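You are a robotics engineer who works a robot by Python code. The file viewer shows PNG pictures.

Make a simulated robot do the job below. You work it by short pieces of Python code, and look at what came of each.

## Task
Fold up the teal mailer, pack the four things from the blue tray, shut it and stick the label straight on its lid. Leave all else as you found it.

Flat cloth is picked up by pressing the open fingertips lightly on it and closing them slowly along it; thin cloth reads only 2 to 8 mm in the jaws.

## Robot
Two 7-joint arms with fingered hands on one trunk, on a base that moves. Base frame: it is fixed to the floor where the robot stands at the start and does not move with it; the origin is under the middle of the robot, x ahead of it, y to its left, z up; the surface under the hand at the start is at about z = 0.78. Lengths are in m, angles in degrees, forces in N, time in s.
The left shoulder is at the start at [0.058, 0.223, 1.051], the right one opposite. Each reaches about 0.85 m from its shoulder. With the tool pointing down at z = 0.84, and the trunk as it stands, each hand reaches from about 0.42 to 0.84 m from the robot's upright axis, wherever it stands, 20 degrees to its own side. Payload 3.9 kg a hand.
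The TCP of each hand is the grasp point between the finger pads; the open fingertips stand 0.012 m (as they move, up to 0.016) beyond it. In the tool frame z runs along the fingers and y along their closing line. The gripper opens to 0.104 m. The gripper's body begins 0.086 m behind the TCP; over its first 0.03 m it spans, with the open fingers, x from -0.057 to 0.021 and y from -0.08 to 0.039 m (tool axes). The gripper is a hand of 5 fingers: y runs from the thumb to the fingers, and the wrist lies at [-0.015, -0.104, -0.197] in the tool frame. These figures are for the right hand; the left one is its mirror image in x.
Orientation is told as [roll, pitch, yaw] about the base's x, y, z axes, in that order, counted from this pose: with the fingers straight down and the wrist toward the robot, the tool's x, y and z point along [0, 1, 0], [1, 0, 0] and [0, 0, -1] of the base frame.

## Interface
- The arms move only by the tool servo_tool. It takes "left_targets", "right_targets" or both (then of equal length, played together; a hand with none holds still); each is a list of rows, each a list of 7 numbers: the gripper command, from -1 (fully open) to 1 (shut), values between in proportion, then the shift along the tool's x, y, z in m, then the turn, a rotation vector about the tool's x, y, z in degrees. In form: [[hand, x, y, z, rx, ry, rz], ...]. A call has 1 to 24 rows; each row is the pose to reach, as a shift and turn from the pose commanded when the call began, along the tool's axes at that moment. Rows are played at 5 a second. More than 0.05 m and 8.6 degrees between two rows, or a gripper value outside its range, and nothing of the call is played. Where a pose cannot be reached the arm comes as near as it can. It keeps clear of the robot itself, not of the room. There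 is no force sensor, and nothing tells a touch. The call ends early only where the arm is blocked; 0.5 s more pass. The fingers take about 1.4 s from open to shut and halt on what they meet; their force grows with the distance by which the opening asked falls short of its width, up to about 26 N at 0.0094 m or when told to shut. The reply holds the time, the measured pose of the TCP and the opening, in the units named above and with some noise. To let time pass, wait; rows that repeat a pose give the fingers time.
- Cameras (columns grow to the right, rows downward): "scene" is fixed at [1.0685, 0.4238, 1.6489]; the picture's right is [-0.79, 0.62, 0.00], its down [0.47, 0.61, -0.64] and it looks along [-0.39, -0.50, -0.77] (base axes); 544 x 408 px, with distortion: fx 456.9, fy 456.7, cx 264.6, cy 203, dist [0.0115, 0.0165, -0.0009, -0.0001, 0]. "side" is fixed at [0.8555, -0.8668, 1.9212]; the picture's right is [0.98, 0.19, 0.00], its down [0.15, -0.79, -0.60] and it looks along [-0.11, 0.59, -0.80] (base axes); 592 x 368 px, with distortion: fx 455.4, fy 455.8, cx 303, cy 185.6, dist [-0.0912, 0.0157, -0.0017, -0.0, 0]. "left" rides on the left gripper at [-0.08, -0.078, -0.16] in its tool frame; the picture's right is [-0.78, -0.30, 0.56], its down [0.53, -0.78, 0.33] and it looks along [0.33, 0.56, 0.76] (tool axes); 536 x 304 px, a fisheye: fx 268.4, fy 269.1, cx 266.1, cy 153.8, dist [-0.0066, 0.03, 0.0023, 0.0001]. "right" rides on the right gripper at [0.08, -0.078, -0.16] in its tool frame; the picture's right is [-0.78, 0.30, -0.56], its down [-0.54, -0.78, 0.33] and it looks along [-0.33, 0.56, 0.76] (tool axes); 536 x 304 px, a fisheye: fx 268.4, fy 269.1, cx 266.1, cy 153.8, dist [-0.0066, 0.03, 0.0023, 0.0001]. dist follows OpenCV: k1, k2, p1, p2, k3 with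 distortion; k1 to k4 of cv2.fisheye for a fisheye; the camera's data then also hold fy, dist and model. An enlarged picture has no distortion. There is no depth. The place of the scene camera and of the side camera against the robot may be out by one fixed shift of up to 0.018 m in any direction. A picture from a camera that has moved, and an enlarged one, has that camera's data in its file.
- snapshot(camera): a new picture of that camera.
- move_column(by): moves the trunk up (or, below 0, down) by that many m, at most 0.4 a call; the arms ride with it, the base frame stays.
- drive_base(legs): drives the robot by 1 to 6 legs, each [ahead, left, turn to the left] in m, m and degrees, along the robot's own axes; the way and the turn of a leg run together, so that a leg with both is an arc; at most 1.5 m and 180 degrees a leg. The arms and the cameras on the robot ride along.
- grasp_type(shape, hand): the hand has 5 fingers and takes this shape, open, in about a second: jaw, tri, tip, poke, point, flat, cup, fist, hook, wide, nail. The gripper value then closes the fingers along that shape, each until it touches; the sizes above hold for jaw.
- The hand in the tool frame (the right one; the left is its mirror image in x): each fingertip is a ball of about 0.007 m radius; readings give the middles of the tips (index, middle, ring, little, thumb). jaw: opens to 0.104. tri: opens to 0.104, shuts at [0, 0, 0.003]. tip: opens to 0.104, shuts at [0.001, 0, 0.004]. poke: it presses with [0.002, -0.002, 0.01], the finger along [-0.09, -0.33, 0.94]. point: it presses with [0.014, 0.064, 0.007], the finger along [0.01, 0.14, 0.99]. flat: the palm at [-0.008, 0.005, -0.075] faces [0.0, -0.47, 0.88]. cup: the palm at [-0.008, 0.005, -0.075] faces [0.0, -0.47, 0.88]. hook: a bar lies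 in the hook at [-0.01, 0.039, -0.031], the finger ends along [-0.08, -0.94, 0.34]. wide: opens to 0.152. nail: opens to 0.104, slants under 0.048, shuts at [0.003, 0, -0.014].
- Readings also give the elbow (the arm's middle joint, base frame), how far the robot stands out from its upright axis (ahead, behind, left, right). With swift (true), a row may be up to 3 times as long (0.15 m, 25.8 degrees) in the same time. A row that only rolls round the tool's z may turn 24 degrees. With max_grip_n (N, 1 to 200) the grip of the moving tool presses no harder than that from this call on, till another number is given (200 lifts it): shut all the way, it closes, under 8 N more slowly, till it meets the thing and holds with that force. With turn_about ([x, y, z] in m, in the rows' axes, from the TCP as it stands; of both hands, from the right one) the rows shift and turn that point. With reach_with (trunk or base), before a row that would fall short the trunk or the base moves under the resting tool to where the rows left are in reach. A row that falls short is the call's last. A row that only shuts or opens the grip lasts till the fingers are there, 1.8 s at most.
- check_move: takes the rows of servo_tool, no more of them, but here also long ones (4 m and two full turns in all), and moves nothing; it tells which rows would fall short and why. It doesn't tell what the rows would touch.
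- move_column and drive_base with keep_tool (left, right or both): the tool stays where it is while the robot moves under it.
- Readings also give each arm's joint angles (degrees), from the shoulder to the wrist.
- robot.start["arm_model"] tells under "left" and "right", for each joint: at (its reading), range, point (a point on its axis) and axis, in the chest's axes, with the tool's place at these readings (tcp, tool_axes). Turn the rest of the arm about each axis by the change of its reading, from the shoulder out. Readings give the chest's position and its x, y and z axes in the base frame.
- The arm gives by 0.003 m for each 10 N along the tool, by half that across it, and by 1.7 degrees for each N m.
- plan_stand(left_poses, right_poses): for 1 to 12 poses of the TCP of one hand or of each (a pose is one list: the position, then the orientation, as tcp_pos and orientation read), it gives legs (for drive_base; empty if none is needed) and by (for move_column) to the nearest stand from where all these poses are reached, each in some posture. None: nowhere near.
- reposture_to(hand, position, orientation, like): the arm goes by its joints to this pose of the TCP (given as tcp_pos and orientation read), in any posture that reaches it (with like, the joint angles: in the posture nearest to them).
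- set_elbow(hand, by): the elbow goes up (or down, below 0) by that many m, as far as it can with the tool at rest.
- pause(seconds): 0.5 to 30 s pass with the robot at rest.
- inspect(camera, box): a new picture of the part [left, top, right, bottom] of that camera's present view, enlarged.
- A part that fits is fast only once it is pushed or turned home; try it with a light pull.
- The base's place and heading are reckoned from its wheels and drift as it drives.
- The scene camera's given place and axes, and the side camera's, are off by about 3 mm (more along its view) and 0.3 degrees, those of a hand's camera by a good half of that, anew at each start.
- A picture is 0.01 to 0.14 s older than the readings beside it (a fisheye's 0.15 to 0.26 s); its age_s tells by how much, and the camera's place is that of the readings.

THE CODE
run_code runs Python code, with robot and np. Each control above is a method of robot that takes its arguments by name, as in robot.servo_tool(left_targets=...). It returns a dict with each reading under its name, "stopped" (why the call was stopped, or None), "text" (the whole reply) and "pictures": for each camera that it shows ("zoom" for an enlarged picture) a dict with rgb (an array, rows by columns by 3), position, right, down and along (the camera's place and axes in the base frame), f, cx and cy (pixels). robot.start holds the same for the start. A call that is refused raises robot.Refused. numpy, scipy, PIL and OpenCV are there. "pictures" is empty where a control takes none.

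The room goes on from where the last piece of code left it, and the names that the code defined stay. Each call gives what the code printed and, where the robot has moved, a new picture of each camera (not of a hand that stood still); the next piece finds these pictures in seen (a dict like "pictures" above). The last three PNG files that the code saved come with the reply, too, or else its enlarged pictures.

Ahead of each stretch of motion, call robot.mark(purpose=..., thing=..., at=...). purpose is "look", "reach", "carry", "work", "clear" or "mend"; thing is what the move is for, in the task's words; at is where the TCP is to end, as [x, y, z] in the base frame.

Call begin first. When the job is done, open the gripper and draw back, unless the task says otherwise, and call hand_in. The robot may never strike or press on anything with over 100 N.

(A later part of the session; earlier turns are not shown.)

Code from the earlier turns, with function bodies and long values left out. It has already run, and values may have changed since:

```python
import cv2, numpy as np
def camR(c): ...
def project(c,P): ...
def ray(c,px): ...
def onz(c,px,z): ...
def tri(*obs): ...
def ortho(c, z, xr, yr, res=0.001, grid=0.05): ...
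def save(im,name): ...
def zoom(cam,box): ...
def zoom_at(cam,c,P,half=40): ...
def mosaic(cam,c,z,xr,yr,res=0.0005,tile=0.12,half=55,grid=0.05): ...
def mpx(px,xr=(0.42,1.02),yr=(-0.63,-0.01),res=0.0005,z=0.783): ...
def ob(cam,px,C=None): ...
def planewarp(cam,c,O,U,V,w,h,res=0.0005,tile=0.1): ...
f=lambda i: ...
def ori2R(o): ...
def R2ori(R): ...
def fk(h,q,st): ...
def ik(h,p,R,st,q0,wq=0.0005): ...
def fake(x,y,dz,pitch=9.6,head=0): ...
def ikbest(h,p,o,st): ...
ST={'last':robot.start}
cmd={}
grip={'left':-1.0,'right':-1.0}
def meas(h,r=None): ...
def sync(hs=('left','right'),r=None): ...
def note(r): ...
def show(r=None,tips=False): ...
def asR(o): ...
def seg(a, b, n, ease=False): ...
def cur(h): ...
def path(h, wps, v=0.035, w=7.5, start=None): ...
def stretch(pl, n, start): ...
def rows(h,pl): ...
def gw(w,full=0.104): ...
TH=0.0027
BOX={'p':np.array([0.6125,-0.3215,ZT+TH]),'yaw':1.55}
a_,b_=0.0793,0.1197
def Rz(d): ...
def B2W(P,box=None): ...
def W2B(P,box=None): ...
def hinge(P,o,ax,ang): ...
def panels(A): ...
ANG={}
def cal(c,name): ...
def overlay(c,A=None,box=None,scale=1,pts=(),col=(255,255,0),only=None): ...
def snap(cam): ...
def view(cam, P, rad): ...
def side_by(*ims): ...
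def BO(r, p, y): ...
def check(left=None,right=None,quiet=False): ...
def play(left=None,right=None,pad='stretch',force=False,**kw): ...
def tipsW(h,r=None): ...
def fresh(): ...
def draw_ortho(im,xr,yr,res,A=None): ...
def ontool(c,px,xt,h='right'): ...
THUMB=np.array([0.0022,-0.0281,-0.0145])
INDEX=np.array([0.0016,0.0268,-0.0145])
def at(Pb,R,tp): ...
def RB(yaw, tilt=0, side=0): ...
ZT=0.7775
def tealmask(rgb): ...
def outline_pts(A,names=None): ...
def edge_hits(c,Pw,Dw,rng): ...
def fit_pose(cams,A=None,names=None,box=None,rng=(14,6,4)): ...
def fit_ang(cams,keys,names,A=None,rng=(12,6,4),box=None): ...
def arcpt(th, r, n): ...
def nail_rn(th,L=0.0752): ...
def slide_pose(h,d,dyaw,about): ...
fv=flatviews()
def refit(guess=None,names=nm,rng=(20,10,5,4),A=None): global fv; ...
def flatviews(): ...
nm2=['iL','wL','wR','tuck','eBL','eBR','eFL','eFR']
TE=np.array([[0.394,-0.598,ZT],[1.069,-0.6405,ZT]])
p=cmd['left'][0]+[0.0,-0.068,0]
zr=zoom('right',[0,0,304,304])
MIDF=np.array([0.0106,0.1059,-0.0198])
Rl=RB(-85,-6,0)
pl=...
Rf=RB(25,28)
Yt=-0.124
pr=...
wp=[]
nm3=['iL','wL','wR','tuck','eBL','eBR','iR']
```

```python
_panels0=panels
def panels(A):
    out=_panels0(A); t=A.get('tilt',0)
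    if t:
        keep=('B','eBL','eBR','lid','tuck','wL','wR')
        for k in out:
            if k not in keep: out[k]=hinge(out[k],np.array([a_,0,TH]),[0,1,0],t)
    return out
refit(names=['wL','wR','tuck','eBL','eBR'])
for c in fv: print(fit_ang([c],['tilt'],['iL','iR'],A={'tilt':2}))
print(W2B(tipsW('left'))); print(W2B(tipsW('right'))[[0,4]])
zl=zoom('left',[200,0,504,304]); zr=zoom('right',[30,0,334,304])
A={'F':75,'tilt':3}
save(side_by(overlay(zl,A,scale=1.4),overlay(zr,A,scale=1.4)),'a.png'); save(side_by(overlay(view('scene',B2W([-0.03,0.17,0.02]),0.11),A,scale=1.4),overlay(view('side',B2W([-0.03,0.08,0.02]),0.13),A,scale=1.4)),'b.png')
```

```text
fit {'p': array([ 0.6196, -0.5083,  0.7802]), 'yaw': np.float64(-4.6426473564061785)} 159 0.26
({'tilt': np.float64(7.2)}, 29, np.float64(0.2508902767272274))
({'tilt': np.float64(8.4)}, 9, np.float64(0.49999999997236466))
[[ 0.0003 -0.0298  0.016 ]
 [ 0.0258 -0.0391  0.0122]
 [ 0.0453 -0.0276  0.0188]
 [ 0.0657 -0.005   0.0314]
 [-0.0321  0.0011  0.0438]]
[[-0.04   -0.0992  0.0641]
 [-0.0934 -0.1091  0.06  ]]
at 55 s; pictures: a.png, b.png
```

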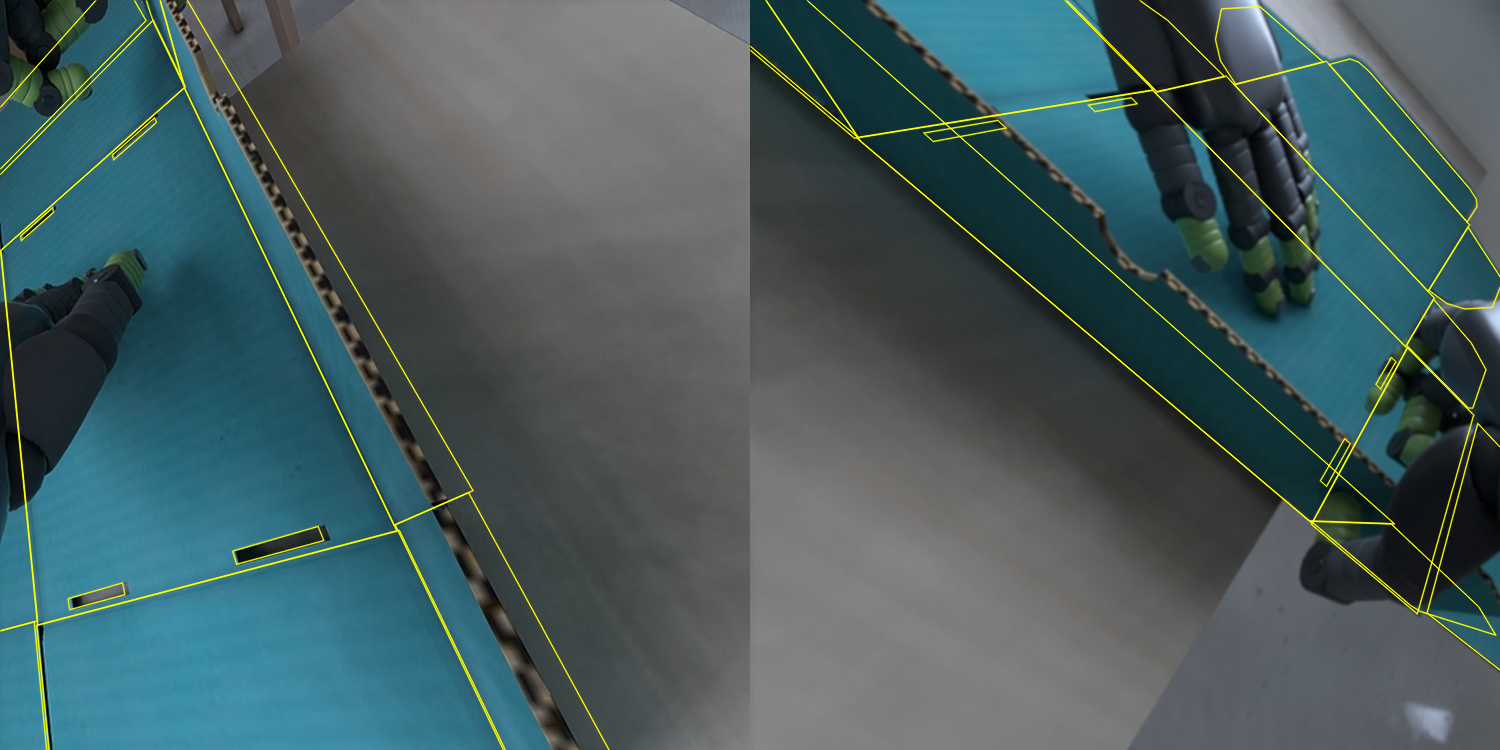

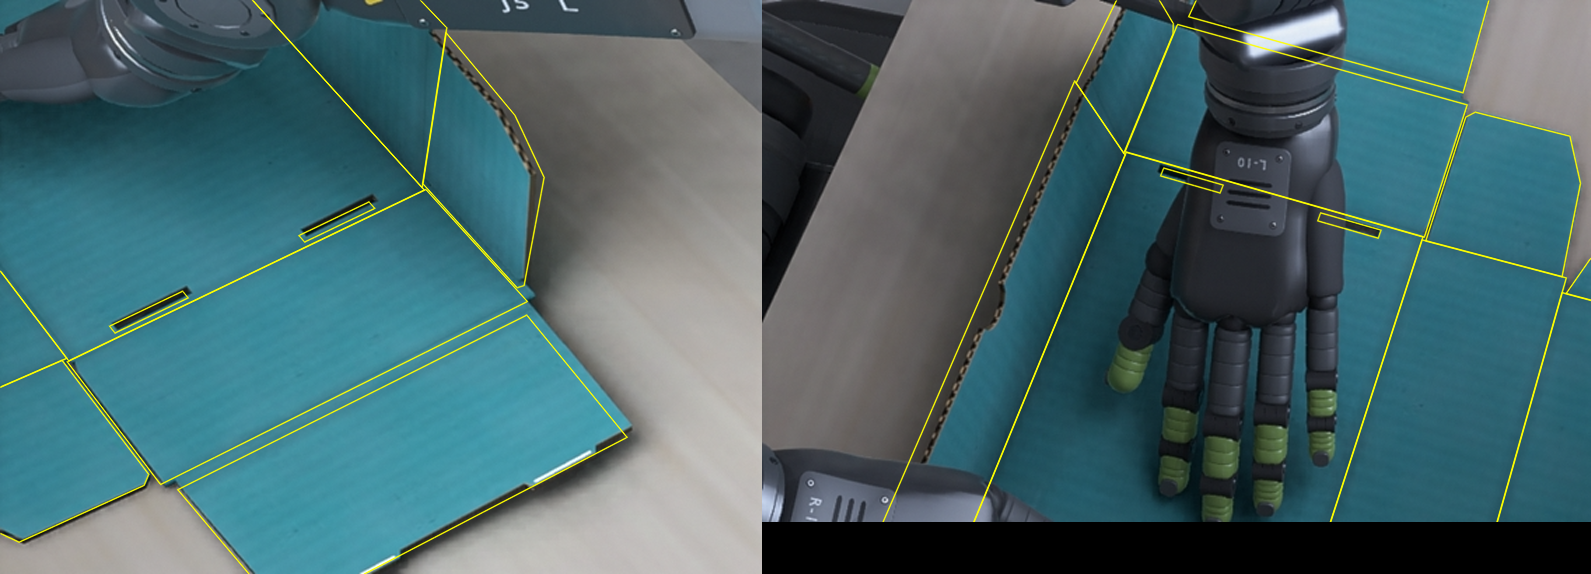

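```python
wp=[]
for th,r_ in [(84,0.055),(92,0.054),(100,0.053),(108,0.052),(116,0.051),(124,0.050)]:
    u,z=arcpt(th,r_,-0.009); R=RB(10,np.interp(th,[84,124],[5,-10]))
    wp.append((at([-a_+u,-0.10,z],R,THUMB),R,None))
robot.mark(purpose='work',thing='front wall of the teal mailer',at=list(wp[-1][0]))
pr=path('right',wp)
play(path('left',[(cmd['left'][0]+[0,0,-0.003],None,None)]),pr,pad='hold'); show(tips=True)
refit(names=['wL','wR','tuck','eBL','eBR']); print(W2B(tipsW('left'))); print(W2B(tipsW('right'))[[0,4]])
A={'F':112,'tilt':0}
save(side_by(overlay(view('scene',B2W([-0.03,0.17,0.02]),0.11),A,scale=1.2),overlay(view('side',B2W([-0.03,0.08,0.02]),0.13),A,scale=1.2)),'b.png')
```

```text
t 56.5 stopped None base [0.1599, -0.3201, -0.2] chest [0.1324, -0.3221, 1.2311]
  left [ 0.6253 -0.442   0.7747] [0.0, 4.3, -87.1] w 0.0957 d(mm) [ 6.1 -4.1  4.3] da 1.9 q [ 54  -2 -73  52  74 -55 -44] elb [ 0.44 -0.13  1.04]
    tips [[-0.0126, 0.0953, -0.0254], [0.009, 0.1062, -0.0197], [0.0313, 0.0969, -0.0245], [0.0547, 0.0766, -0.0358], [-0.0412, 0.0559, -0.0466]]
  right [ 0.5743 -0.603   0.8078] [0.5, 10.3, 5.9] w 0.0418 d(mm) [-1.6 -0.1 -1.2] da 0.7 q [ 36  59 -60 107  41 -59  45] elb [ 0.28 -0.82  1.09]
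    tips [[0.0016, 0.0268, -0.0145], [-0.0093, -0.0038, -0.0465], [-0.0254, -0.0064, -0.0543], [-0.0371, -0.0085, -0.0605], [0.0044, -0.0284, -0.015]]
fit {'p': array([ 0.6206, -0.5087,  0.7802]), 'yaw': np.float64(-3.9797657569913087)} 159 0.47
[[-0.0008 -0.0309  0.0154]
 [ 0.0218 -0.0387  0.0089]
 [ 0.0429 -0.0272  0.0144]
 [ 0.0638 -0.0051  0.0272]
 [-0.0338  0.0031  0.0395]]
[[-0.0114 -0.0909  0.0398]
 [-0.0653 -0.0975  0.0502]]
at 57 s; pictures: scene, right, left, side, b.png
```

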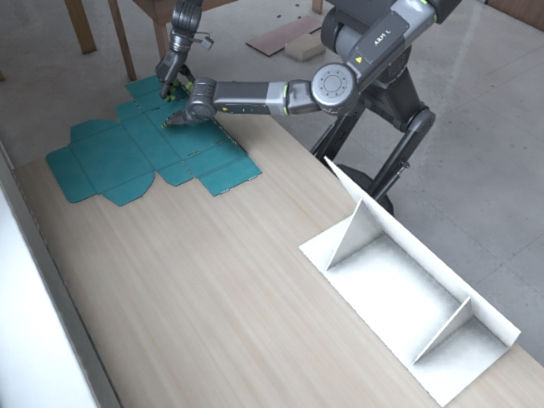

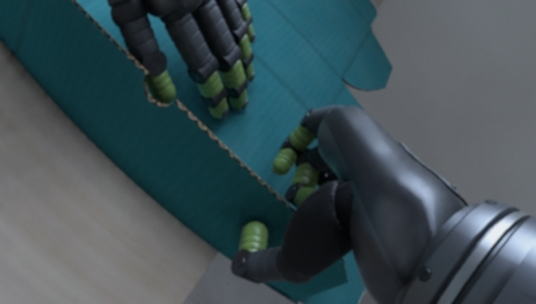

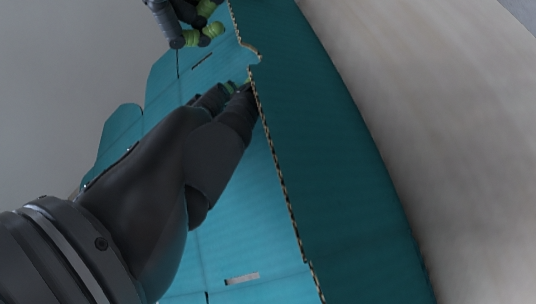

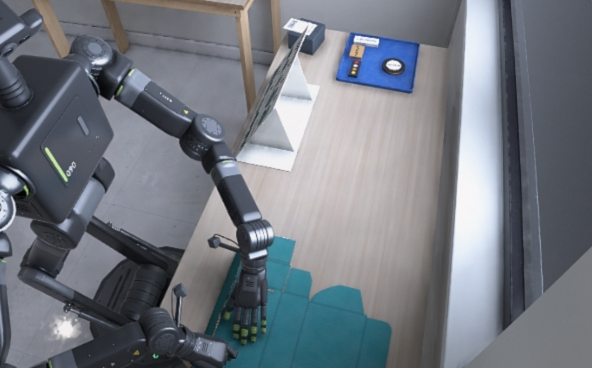

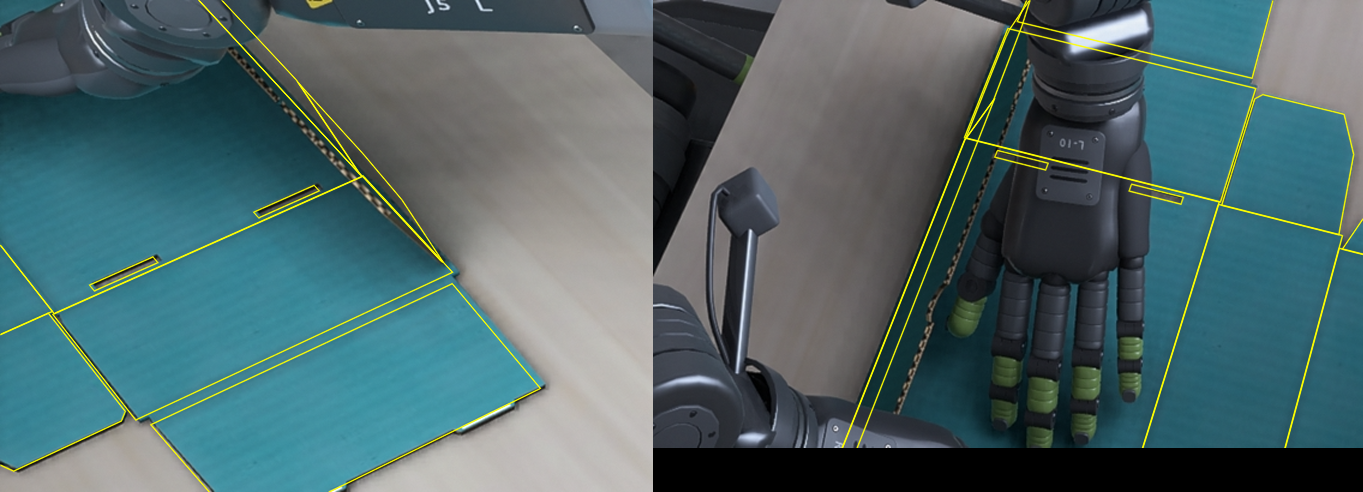

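```python
R=RB(10,5)
wp=[(at([-0.088,-0.10,0.058],RB(10,0),THUMB),RB(10,0),None,0.012),(at([-0.102,-0.10,0.08],R,THUMB),R,None,0.015),(at([-0.10,-0.11,0.115],R,THUMB),R,None,0.02),(at([0.0,-0.17,0.14],R,THUMB),R,None)]
robot.mark(purpose='clear',thing='front wall of the teal mailer',at=list(wp[-1][0]))
play(None,path('right',wp)); show(tips=True)
refit(names=['wL','wR','tuck','eBL','eBR','iL'])
vs=[view('scene',B2W([-0.03,0.17,0.02]),0.11),view('side',B2W([-0.03,0.08,0.02]),0.13)]
def multi(c,key,vals,base=None,only=None,scale=1.2):
    cols=[(255,0,0),(255,255,0),(255,0,255),(255,255,255)]; cc=dict(c); im=None
    im=np.ascontiguousarray(cv2.resize(np.asarray(c['rgb']),None,fx=scale,fy=scale,interpolation=cv2.INTER_CUBIC))
    for v,col in zip(vals,cols):
        for k,P in panels({**(ANG if base is None else base),key:v}).items():
            if only and k not in only: continue
            Q=np.vstack([np.linspace(P[i],P[(i+1)%len(P)],8) for i in range(len(P))]); uv=project(c,B2W(Q))
            if np.isfinite(uv).all(): cv2.polylines(im,[(((uv+0.5)*scale-0.5)*16).astype(np.int32)],True,col,1,cv2.LINE_AA,4)
    return im
save(side_by(*[multi(c,'F',[70,85,100],only=['F','eFL']) for c in vs]),'b.png')
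```

```text
t 60.0 stopped None base [0.1599, -0.3201, -0.2] chest [0.1328, -0.3223, 1.2311]
  left [ 0.6248 -0.4422  0.7743] [0.0, 4.0, -87.5] w 0.0957 d(mm) [ 5.6 -4.3  3.9] da 2.1 q [ 54  -2 -73  52  74 -55 -44] elb [ 0.44 -0.13  1.04]
    tips [[-0.0126, 0.0953, -0.0254], [0.0103, 0.106, -0.019], [0.0313, 0.0969, -0.0245], [0.0547, 0.0766, -0.0358], [-0.0412, 0.0559, -0.0466]]
  right [ 0.6377 -0.6784  0.9056] [0.0, -5.0, 6.1] w 0.0412 d(mm) [-0.4 -1.   0.1] da 0.1 q [ 38  70 -52 107  47 -46  37] elb [ 0.26 -0.84  1.14]
    tips [[0.0016, 0.0268, -0.0145], [-0.0093, -0.0038, -0.0465], [-0.0254, -0.0064, -0.0543], [-0.0371, -0.0085, -0.0605], [0.0006, -0.028, -0.0154]]
fit {'p': array([ 0.6204, -0.5091,  0.7802]), 'yaw': np.float64(-3.852359211631336)} 187 0.49
at 60 s; pictures: scene, right, side, b.png
```

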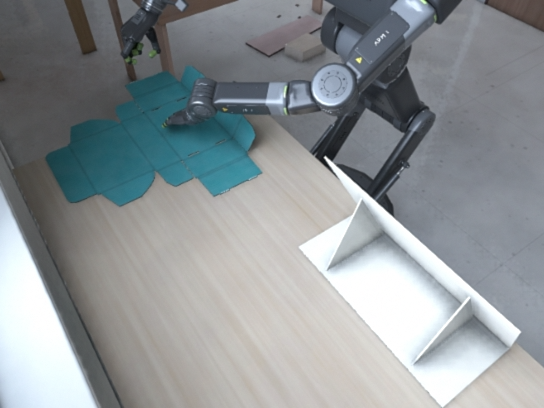

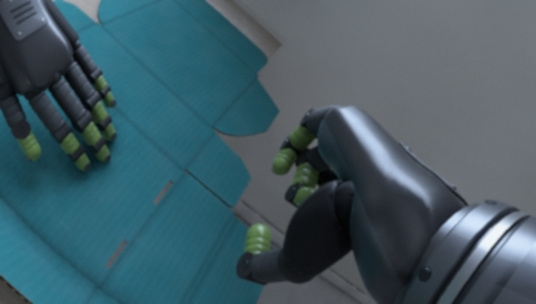

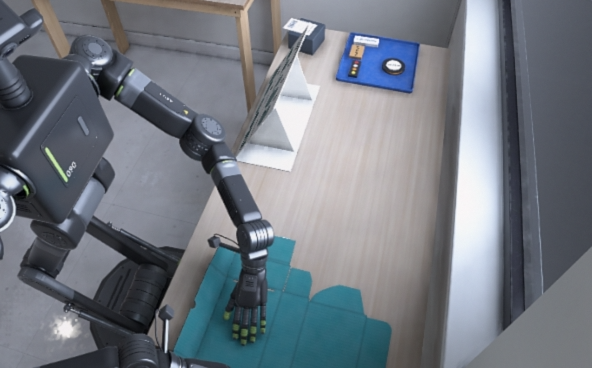

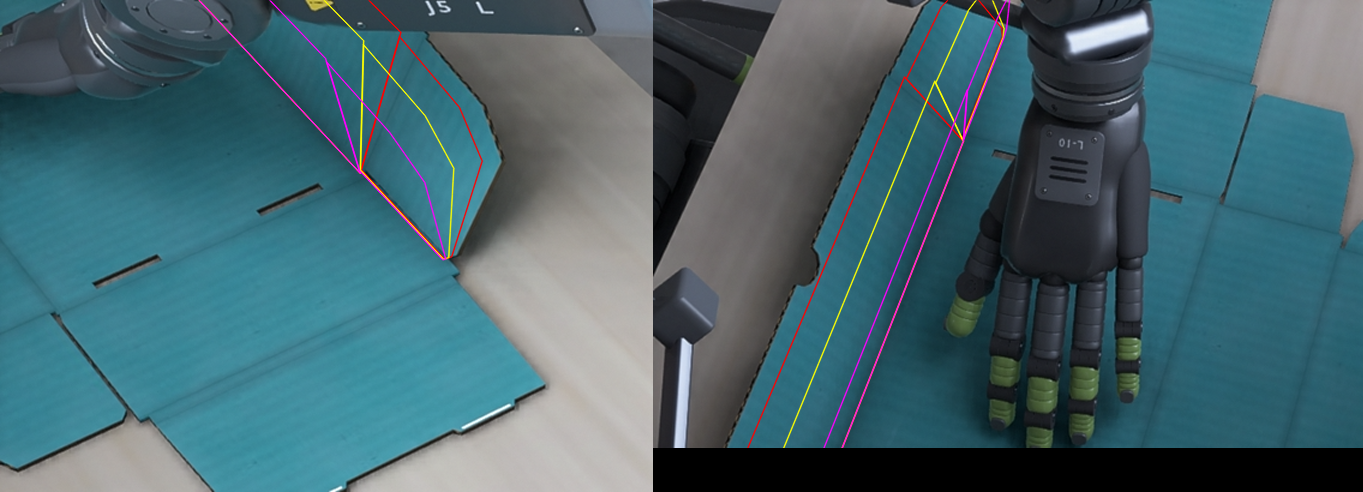

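```python
for c in vs: print(fit_ang([c],['F'],['F','eFL'],A={'F':57}))
ANG['F']=57
sync(['right']); Rl=RB(-85,-6,0)
pl=path('left',[(cmd['left'][0]+[0.005,0,0.016],None,None,0.01),(at([0.062,-0.02,0.02],Rl,MIDF),Rl,None),(at([0.062,-0.02,0.003],Rl,MIDF),Rl,None,0.008)])
R=RB(10,5)
pr=path('right',[(at([-0.14,-0.10,0.105],R,THUMB),R,None),(at([-0.142,-0.10,0.075],R,THUMB),R,None,0.02),(at([-0.134,-0.10,0.05],R,THUMB),R,None,0.015)])
robot.mark(purpose='reach',thing='front wall of the teal mailer',at=list(pr[-1][0]))
play(pl,pr); show()
wp=[]
for th,r_ in [(62,0.064),(76,0.061),(90,0.058),(104,0.055),(118,0.053),(131,0.052),(143,0.052),(154,0.052),(163,0.052)]:
    u,z=arcpt(th,r_,-0.009); R=RB(10,np.interp(th,[60,100],[5,0]))
    wp.append((at([-a_+u,-0.09,z],R,THUMB),R,None))
robot.mark(purpose='work',thing='front wall of the teal mailer',at=list(wp[-1][0]))
play(None,path('right',wp)); show(tips=True)
refit(names=['wL','wR','tuck','eBL','eBR','iL']); print(W2B(tipsW('left'))); print(W2B(tipsW('right'))[[0,4]])
vs=[view('scene',B2W([-0.03,0.17,0.02]),0.11),view('side',B2W([-0.03,0.08,0.02]),0.13)]
save(side_by(*[multi(c,'F',[150,165],only=['F','eFL']) for c in vs]),'b.png')
```

```text
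({'F': np.float64(58.3)}, 15, np.float64(0.42005411182505936))
({'F': np.float64(59.7)}, 35, np.float64(0.2772306055021074))
t 62.3 stopped None base [0.1599, -0.32, -0.2] chest [0.1319, -0.321, 1.2309]
  left [ 0.6707 -0.4288  0.7766] [0.1, 4.9, -88.6] w 0.0957 d(mm) [ 2.6 -2.8  4.7] da 1.1 q [ 62  -8 -80  31  92 -54 -61] elb [ 0.45 -0.16  1.08]
  right [ 0.5093 -0.599   0.8132] [0.0, -5.0, 6.1] w 0.0412 d(mm) [ 0.  -0.1 -2.3] da 0.0 q [ 17  70 -59 125   7 -49  71] elb [ 0.22 -0.85  1.12]
t 64.7 stopped None base [0.1598, -0.32, -0.2] chest [0.1284, -0.3206, 1.2336]
  left [ 0.6714 -0.4263  0.778 ] [0.2, 4.8, -88.0] w 0.0957 d(mm) [ 3.3 -0.3  6.1] da 1.5 q [ 62  -9 -79  30  92 -54 -61] elb [ 0.45 -0.17  1.08]
    tips [[-0.0126, 0.0953, -0.0254], [0.0118, 0.1051, -0.0195], [0.0313, 0.0969, -0.0245], [0.0547, 0.0766, -0.0358], [-0.0412, 0.0559, -0.0466]]
  right [ 0.6048 -0.5951  0.8023] [0.3, 0.5, 6.3] w 0.0412 d(mm) [-4.8  0.7 10.2] da 0.6 q [ 33  57 -60 105  30 -50  49] elb [ 0.28 -0.81  1.08]
    tips [[0.0016, 0.0268, -0.0145], [-0.0093, -0.0038, -0.0465], [-0.0254, -0.0064, -0.0543], [-0.0371, -0.0085, -0.0605], [0.0018, -0.0285, -0.0142]]
fit {'p': array([ 0.6283, -0.5055,  0.7802]), 'yaw': np.float64(-0.8887369305402627)} 197 0.48
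[[ 0.034  -0.0177  0.0178]
 [ 0.0589 -0.0258  0.0112]
 [ 0.078  -0.017   0.0169]
 [ 0.1003  0.0034  0.03  ]
 [ 0.0035  0.0183  0.0421]]
[[ 0.0044 -0.0851  0.0391]
 [-0.0505 -0.0918  0.0393]]
at 65 s; pictures: scene, right, left, side, b.png
```

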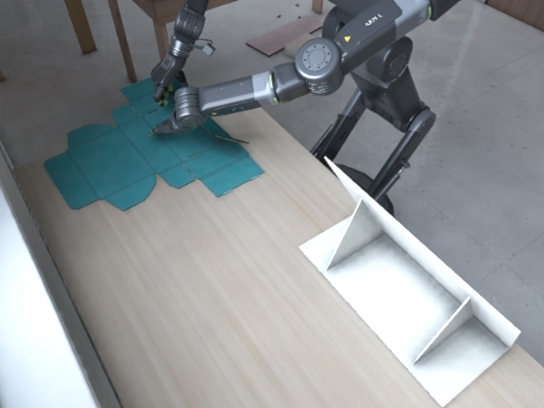

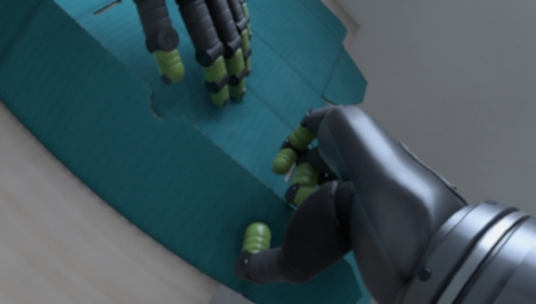

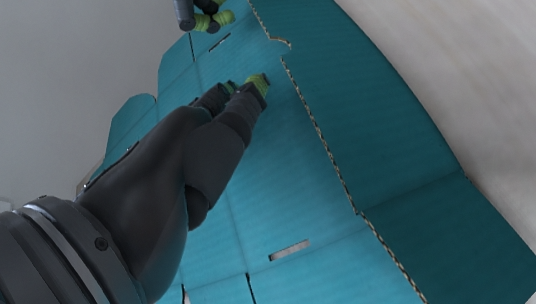

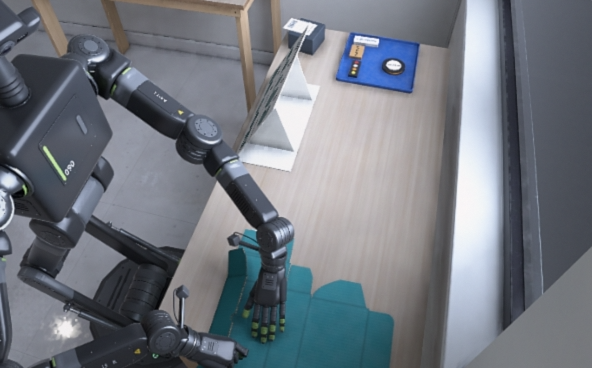

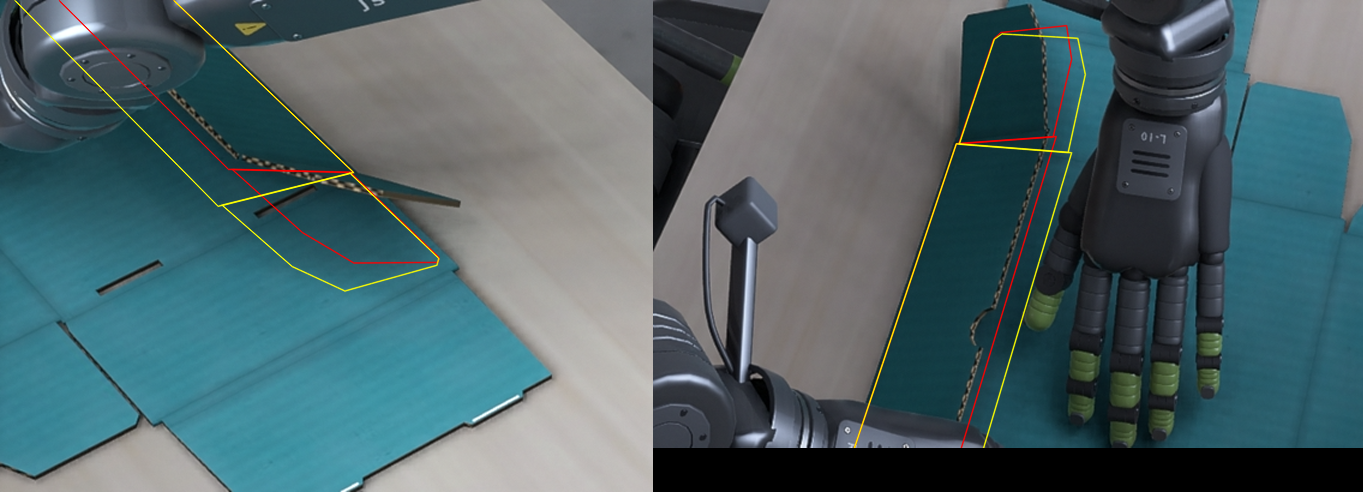

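```python
for c in vs: print(fit_ang([c],['F','eFL'],['F','eFL'],A={'F':143,'eFL':-25}))
R=RB(10,5)
wp=[(at([-0.06,-0.09,0.052],RB(10,0),THUMB),RB(10,0),None,0.012),(at([-0.085,-0.09,0.066],RB(10,2),THUMB),RB(10,2),None,0.015),(at([-0.10,-0.09,0.085],R,THUMB),R,None,0.015),(at([-0.10,-0.10,0.115],R,THUMB),R,None,0.02),(at([0.0,-0.19,0.13],R,THUMB),R,None)]
robot.mark(purpose='clear',thing='front wall of the teal mailer',at=list(wp[-1][0]))
play(None,path('right',wp)); show(tips=True)
refit(names=['wL','wR','tuck','eBL','eBR','iL'])
vs=[view('scene',B2W([-0.03,0.17,0.02]),0.11),view('side',B2W([-0.03,0.08,0.02]),0.13)]
for c in vs: print(fit_ang([c],['F','eFL'],['F','eFL'],A={'F':75,'eFL':-5},rng=(20,12,6,4)))
save(side_by(*[multi(c,'F',[70,85],only=['F','eFL']) for c in vs]),'b.png')
```

```text
({'F': np.float64(145.6), 'eFL': np.float64(-23.0)}, 18, np.float64(0.9435307579877574))
({'F': np.float64(143.0), 'eFL': np.float64(-20.8)}, 27, np.float64(0.3566640008949347))
t 67.8 stopped None base [0.1599, -0.3201, -0.2] chest [0.1334, -0.3223, 1.2308]
  left [ 0.6724 -0.4276  0.777 ] [0.0, 4.7, -88.5] w 0.0957 d(mm) [ 4.3 -1.6  5.1] da 1.3 q [ 62  -8 -79  32  92 -54 -61] elb [ 0.45 -0.16  1.08]
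    tips [[-0.0126, 0.0953, -0.0254], [0.0102, 0.1057, -0.0204], [0.0313, 0.0969, -0.0245], [0.0547, 0.0766, -0.0358], [-0.0412, 0.0559, -0.0466]]
  right [ 0.6556 -0.6919  0.8953] [0.2, -4.7, 9.5] w 0.0407 d(mm) [ 1.   1.1 -0.2] da 0.5 q [ 42  69 -56 100  55 -41  27] elb [ 0.27 -0.85  1.14]
    tips [[0.0016, 0.0268, -0.0145], [-0.0093, -0.0038, -0.0465], [-0.0254, -0.0064, -0.0543], [-0.0371, -0.0085, -0.0605], [0.0018, -0.0285, -0.0142]]
fit {'p': array([ 0.6277, -0.5066,  0.7802]), 'yaw': np.float64(-0.8202849846497523)} 196 0.49
({'F': np.float64(73.4), 'eFL': np.float64(-8.3)}, 15, np.float64(0.2657876452008478))
({'F': np.float64(73.1), 'eFL': np.float64(-5.6)}, 37, np.float64(0.2556093970509485))
at 68 s; pictures: scene, right, side, b.png
```

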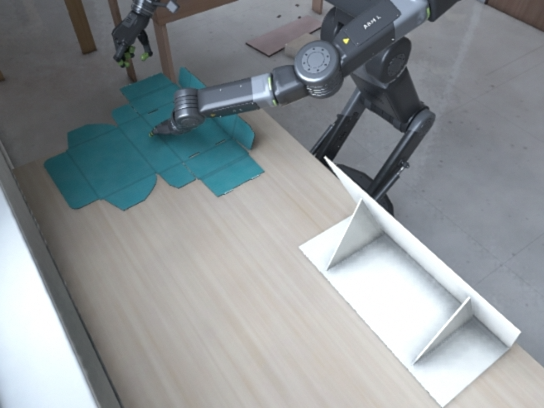

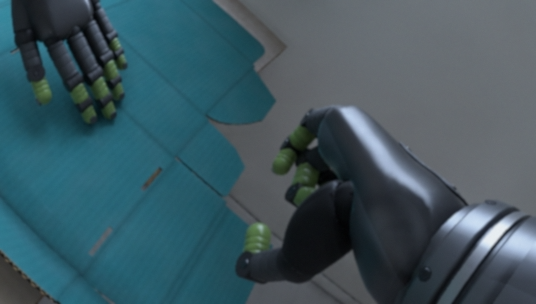

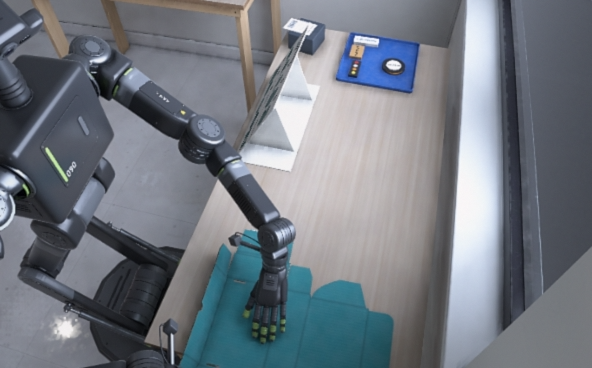

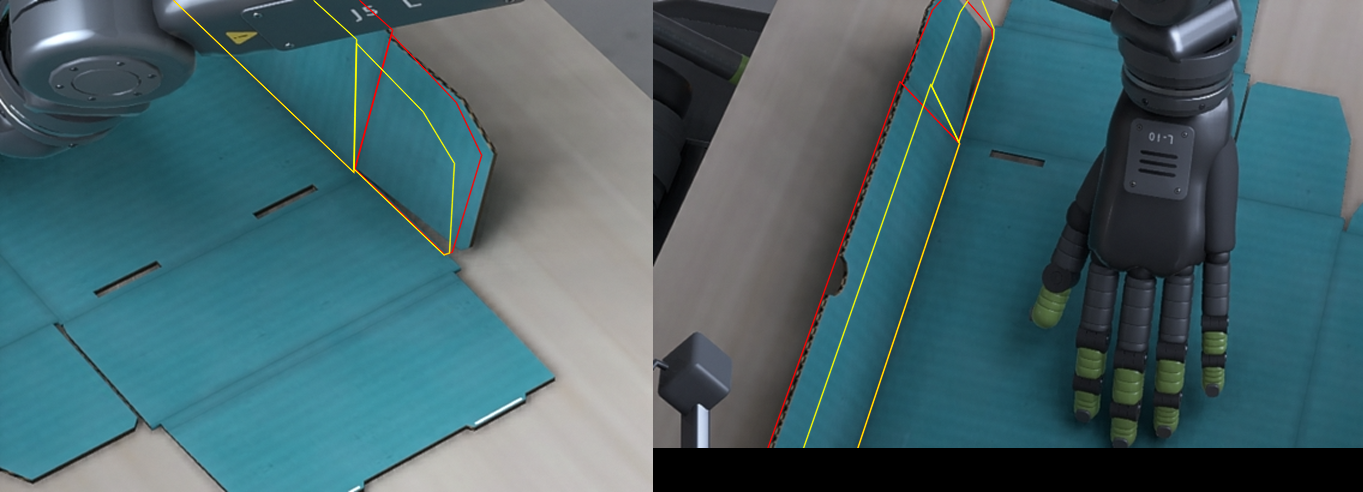

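```python
ANG.update({'F':73,'eFL':-7})
PN=np.array([0,-0.47,0.883]); PU=np.array([0,0.883,0.47]); MIDR=np.array([-0.0103,0.1017,-0.0154])
def flatR(u,n):
    u=np.array(u,float); u/=np.linalg.norm(u); n=np.array(n,float); n=n-u*(n@u); n/=np.linalg.norm(n)
    U=PU/np.linalg.norm(PU); N=PN-U*(PN@U); N/=np.linalg.norm(N)
    return np.array([u,n,np.cross(u,n)]).T@np.array([U,N,np.cross(U,N)])
def backpose(th,r,Y,u,box=None,off=0.008,lag=0):
    box=box or BOX
    a,z=arcpt(th,r,-off); t=np.radians(th-lag); n=[-np.sin(t),0,np.cos(t)]
    R=Rz(box['yaw'])@flatR(u,n); return B2W([a_-a,Y,z],box)-R@MIDR,R
def track(h,poses,st,q=None,verbose=True):
    q=np.array(st[h+'_joint angles'] if q is None else q,float); out=[]
    for p,R in poses:
        q,e,a,pts=ik(h,p,R,st,q); out.append(q)
        if verbose: print('  e %.3f %.1f'%(e,a),q.round(0),'elb',pts[3].round(2),'wr',pts[5].round(2))
    return out
st=ST['last']
for cx,cy,yw,dz in [(0.55,-0.47,-20,0),(0.55,-0.47,-20,-0.1),(0.54,-0.455,-30,0)]:
    bx={'p':np.array([cx,cy,0.7802]),'yaw':yw}; print(bx,dz,'edge',W2B(TE,bx).round(3).tolist())
    s2=st if dz==0 else {**st,**fake(0.135,-0.32,0.076,5.5)}
    poses=[backpose(th,0.075,-0.10,(0.25,0.93,-0.2),bx) for th in (0,30,60,90,120,144)]
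    q,e,a,pts,mg=ikbest('right',poses[0][0],poses[0][1],s2)
    track('right',poses,s2,q)
```

```text
{'p': array([ 0.55  , -0.47  ,  0.7802]), 'yaw': -20} 0 edge [[-0.103, -0.174, -0.0], [0.546, 0.017, -0.0]]
  e 0.002 3.0 [ 31.  28. -14.   7. 143. -99.  47.] elb [ 0.34 -0.69  0.99] wr [ 0.49 -0.83  0.77]
  e 0.000 0.4 [  36.   31.  -20.    7.  138. -108.   21.] elb [ 0.35 -0.71  1.01] wr [ 0.52 -0.85  0.81]
  e 0.000 0.0 [ 21.  39. -15.  43. 134. -98.   6.] elb [ 0.28 -0.75  1.  ] wr [ 0.52 -0.86  0.86]
  e 0.000 0.0 [  9.  45. -10.  65. 126. -89. -14.] elb [ 0.22 -0.77  1.  ] wr [ 0.5  -0.85  0.91]
  e 0.000 0.0 [ -4.  48.  -2.  82. 116. -78. -33.] elb [ 0.17 -0.79  1.01] wr [ 0.46 -0.82  0.93]
  e 0.000 0.0 [-14.  47.   3.  92. 107. -69. -50.] elb [ 0.13 -0.78  1.01] wr [ 0.43 -0.8   0.94]
{'p': array([ 0.55  , -0.47  ,  0.7802]), 'yaw': -20} -0.1 edge [[-0.103, -0.174, -0.0], [0.546, 0.017, -0.0]]
  e 0.000 0.0 [  10.   34.    5.   61.  -38.   80. -109.] elb [ 0.24 -0.73  0.86] wr [ 0.5  -0.84  0.76]
  e 0.000 0.0 [  14.   37.    6.   63.  -44.   90. -130.] elb [ 0.25 -0.74  0.87] wr [ 0.52 -0.86  0.81]
  e 0.000 0.0 [  12.   40.    9.   73.  -51.   95. -151.] elb [ 0.24 -0.75  0.88] wr [ 0.52 -0.86  0.86]
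  e 0.000 0.0 [   7.   37.   20.   86.  -66.  101. -169.] elb [ 0.22 -0.74  0.87] wr [ 0.5  -0.85  0.91]
  e 0.012 18.5 [   5.   27.   32.  106.  -90.  111. -169.] elb [ 0.21 -0.7   0.84] wr [ 0.46 -0.81  0.96]
  e 0.013 27.6 [ -63.   78.   40.  131. -100.   33. -169.] elb [ 0.14 -0.86  1.09] wr [ 0.39 -0.72  0.99]
{'p': array([ 0.54  , -0.455 ,  0.7802]), 'yaw': -30} 0 edge [[-0.055, -0.197, -0.0], [0.551, 0.104, -0.0]]
  e 0.000 0.0 [  5.  23.  13.  45. 135. -85.  56.] elb [ 0.22 -0.68  0.93] wr [ 0.43 -0.81  0.76]
  e 0.000 0.0 [  5.  27.  13.  53. 128. -90.  36.] elb [ 0.21 -0.69  0.94] wr [ 0.45 -0.83  0.81]
  e 0.000 0.0 [ -1.  30.  14.  68. 120. -90.  17.] elb [ 0.18 -0.71  0.95] wr [ 0.45 -0.83  0.86]
  e 0.000 0.0 [ -9.  31.  17.  84. 110. -87.  -3.] elb [ 0.15 -0.72  0.95] wr [ 0.43 -0.82  0.91]
  e 0.000 0.0 [-18.  30.  19.  98.  99. -81. -23.] elb [ 0.1  -0.71  0.96] wr [ 0.39 -0.79  0.93]
  e 0.000 0.0 [-24.  27.  20. 106.  89. -74. -40.] elb [ 0.07 -0.7   0.96] wr [ 0.36 -0.76  0.94]
at 68 s; pictures: none, as the robot has not moved
```

```python
Rl=RB(-45,0)
pl=path('left',[(cmd['left'][0]+[0,0.0,0.03],None,None,0.015),(B2W([-0.045,0.05,0.125]),RB(-60,-3),None)])
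pr=path('right',[(np.array([0.62,-0.80,0.93]),RB(25,5),-1.0)])
robot.mark(purpose='reach',thing='front wall of the teal mailer',at=list(B2W([-0.083,0.025,0.035])))
play(pl,pr); sync()
r=note(robot.grasp_type(shape='jaw',hand='left')); grip['left']=-1.0
Rl=RB(0,8)
pl=path('left',[(B2W([-0.092,0.025,0.105]),Rl,gw(0.06)),(B2W([-0.088,0.025,0.035]),Rl,gw(0.045),0.025)])
play(pl); show(tips=True); print(W2B(tipsW('left')))
```

```text
t 74.7 stopped None base [0.1599, -0.3201, -0.2] chest [0.1331, -0.3229, 1.232]
  left [ 0.5403 -0.4794  0.8112] [0.2, -7.9, -0.8] w 0.0451 d(mm) [ 0.3  0.9 -1.3] da 0.2 q [ 49  -7 -94  84   4 -91  94] elb [ 0.41 -0.16  1.02]
    tips [[-0.0058, 0.0306, 0.0046], [0.0111, 0.0305, 0.0036], [0.0275, 0.0297, 0.0002], [0.0427, 0.0331, -0.0121], [0.0009, -0.0314, 0.0029]]
  right [ 0.6226 -0.801   0.9287] [0.3, -4.9, 24.1] w 0.1041 d(mm) [-0.4  0.   0.1] da 0.1 q [ 40  81 -52  87 104 -39 -32] elb [ 0.22 -0.86  1.19]
    tips [[-0.0003, 0.0587, 0.0014], [-0.0093, -0.0038, -0.0465], [-0.0254, -0.0064, -0.0543], [-0.0371, -0.0085, -0.0605], [0.0002, -0.0587, 0.0017]]
[[-0.0568  0.0202  0.0333]
 [-0.0571  0.0371  0.0344]
 [-0.0583  0.0534  0.0377]
 [-0.0567  0.0686  0.0504]
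 [-0.1185  0.0268  0.0265]]
at 75 s; pictures: scene, right, left, side
```

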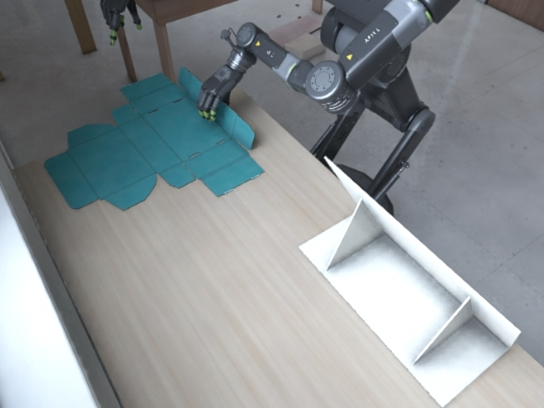

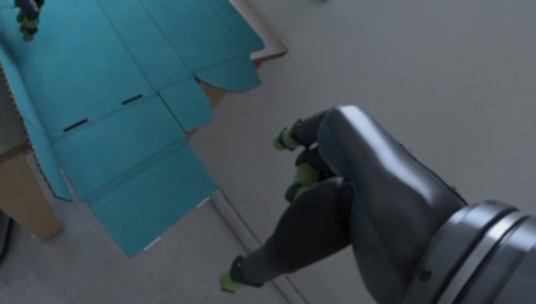

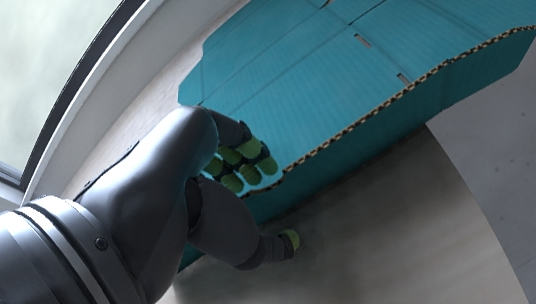

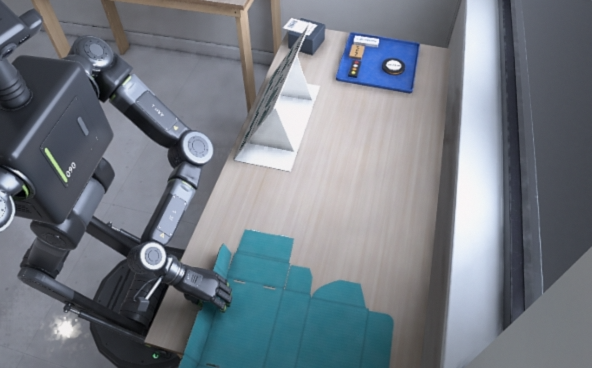

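```python
def movebox_rows(h,tgt,n,dz=0):
    p,R=cmd[h]; pb=W2B(p); Rb=Rz(BOX['yaw']).T@R; out=[]
    for i in range(1,n+1):
        t=i/n; s=t*t*(3-2*t)*0.5+t*0.5
        b={'p':BOX['p']+(tgt['p']-BOX['p'])*s,'yaw':BOX['yaw']+(tgt['yaw']-BOX['yaw'])*s}
        out.append((B2W(pb,b)+[0,0,dz*s],Rz(b['yaw'])@Rb,grip[h]))
    return out
robot.mark(purpose='reach',thing='front wall of the teal mailer',at=list(cmd['left'][0]))
play([(cmd['left'][0],cmd['left'][1],1.0)],max_grip_n=20); show(tips=True)
tgt={'p':np.array([0.547,-0.466,0.7802]),'yaw':-28}
pl=movebox_rows('left',tgt,9)
robot.mark(purpose='carry',thing='teal mailer',at=list(pl[-1][0]))
play(pl); show()
def flatviews(): return [cal(zoom('scene',[40,20,320,230]),'scene'),cal(zoom('side',[120,190,400,368]),'side')]
refit(tgt,names=['wL','wR','tuck','eBL','eBR','iL','iR'],rng=(30,20,10,5,4)); print('edge',W2B(TE))
save(side_by(*[overlay(c,scale=1.3) for c in fv]),'b.png')
```

```text
t 77.1 stopped None base [0.1599, -0.3201, -0.2] chest [0.1331, -0.3229, 1.232]
  left [ 0.5407 -0.4795  0.8112] [0.2, -8.0, -0.8] w 0.0 d(mm) [ 0.7  0.8 -1.3] da 0.2 q [ 49  -7 -94  84   4 -91  94] elb [ 0.41 -0.16  1.02]
    tips [[-0.0091, 0.0023, 0.0045], [0.0107, 0.0031, 0.0028], [0.0269, 0.0024, 0.0018], [0.0425, 0.0024, -0.012], [-0.0004, -0.0094, 0.0037]]
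  right [ 0.6227 -0.801   0.9288] [0.3, -4.9, 24.1] w 0.1041 d(mm) [-0.3  0.   0.2] da 0.1 q [ 40  81 -52  87 104 -39 -32] elb [ 0.22 -0.86  1.19]
    tips [[-0.0003, 0.0587, 0.0014], [-0.0093, -0.0038, -0.0465], [-0.0254, -0.0064, -0.0543], [-0.0371, -0.0085, -0.0605], [0.0002, -0.0587, 0.0017]]
t 79.3 stopped None base [0.1599, -0.3201, -0.2] chest [0.1317, -0.3216, 1.2317]
  left [ 0.4805 -0.4015  0.8127] [0.0, -7.8, -27.9] w 0.0 d(mm) [-0.5  1.1  0.2] da 0.2 q [ 50  16 -99 112   2 -76  79] elb [ 0.41 -0.03  1.02]
  right [ 0.6225 -0.8008  0.9289] [0.3, -4.9, 24.1] w 0.1041 d(mm) [-0.5  0.2  0.3] da 0.1 q [ 40  81 -52  87 105 -39 -32] elb [ 0.22 -0.86  1.19]
fit {'p': array([ 0.5556, -0.4523,  0.7802]), 'yaw': np.float64(-18.90341989505067)} 210 0.3
edge [[-0.1056 -0.1902 -0.    ]
 [ 0.5467 -0.0118 -0.    ]]
at 79 s; pictures: scene, left, side, b.png
```

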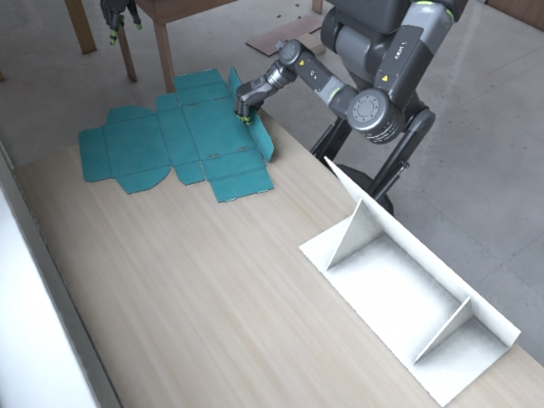

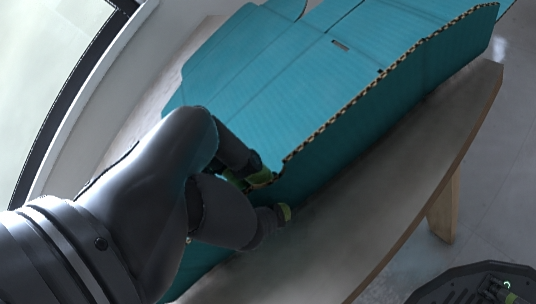

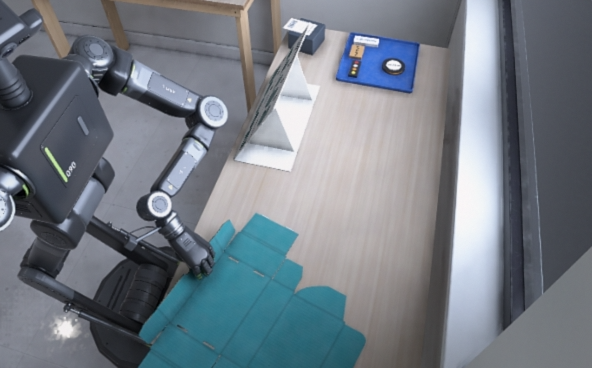

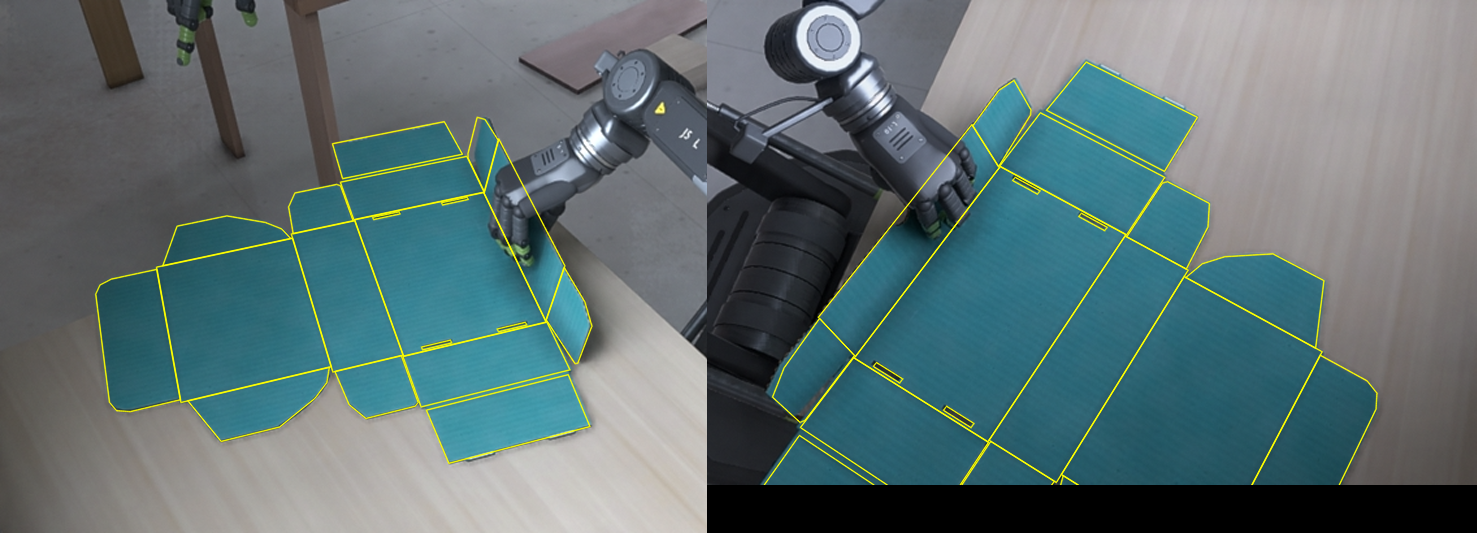

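```python
p,R=cmd['left']
robot.mark(purpose='carry',thing='teal mailer',at=list(p))
play(path('left',[(p+[0,-0.002,0],Rz(-8)@R,None)],w=3)); show(tips=True)
g={'p':p+Rz(-8)@(BOX['p']-p),'yaw':BOX['yaw']-8}
refit(g,names=['wL','wR','tuck','eBL','eBR','iL','iR'],rng=(30,20,10,5,4)); print('edge',W2B(TE), W2B(tipsW('left')))
save(side_by(*[overlay(c,scale=1.1) for c in fv]),'b.png')
```

```text
t 80.2 stopped None base [0.1599, -0.3201, -0.2] chest [0.1317, -0.3216, 1.2317]
  left [ 0.4799 -0.4045  0.8127] [0.2, -7.9, -35.8] w 0.0 d(mm) [-1.1  0.1  0.2] da 0.3 q [  52   18 -100  112    4  -69   74] elb [ 0.42 -0.02  1.03]
    tips [[-0.0053, 0.0049, 0.0047], [0.01, 0.0014, 0.0023], [0.0265, -0.0009, -0.0011], [0.0425, 0.0024, -0.012], [-0.0001, -0.0086, 0.0028]]
  right [ 0.6226 -0.8008  0.9289] [0.3, -4.9, 24.1] w 0.1041 d(mm) [-0.4  0.2  0.3] da 0.1 q [ 40  81 -52  87 105 -39 -32] elb [ 0.22 -0.86  1.19]
    tips [[-0.0003, 0.0587, 0.0014], [-0.0093, -0.0038, -0.0465], [-0.0254, -0.0064, -0.0543], [-0.0371, -0.0085, -0.0605], [0.0002, -0.0587, 0.0017]]
fit {'p': array([ 0.5516, -0.4589,  0.7802]), 'yaw': np.float64(-22.95125507093037)} 211 0.26
edge [[-0.0909 -0.1895 -0.    ]
 [ 0.5472  0.0346 -0.    ]] [[-0.0831  0.0158  0.0312]
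 [-0.0834  0.0316  0.0331]
 [-0.0824  0.0482  0.0363]
 [-0.0771  0.0634  0.0476]
 [-0.0952  0.0239  0.0312]]
at 80 s; pictures: scene, left, side, b.png
```

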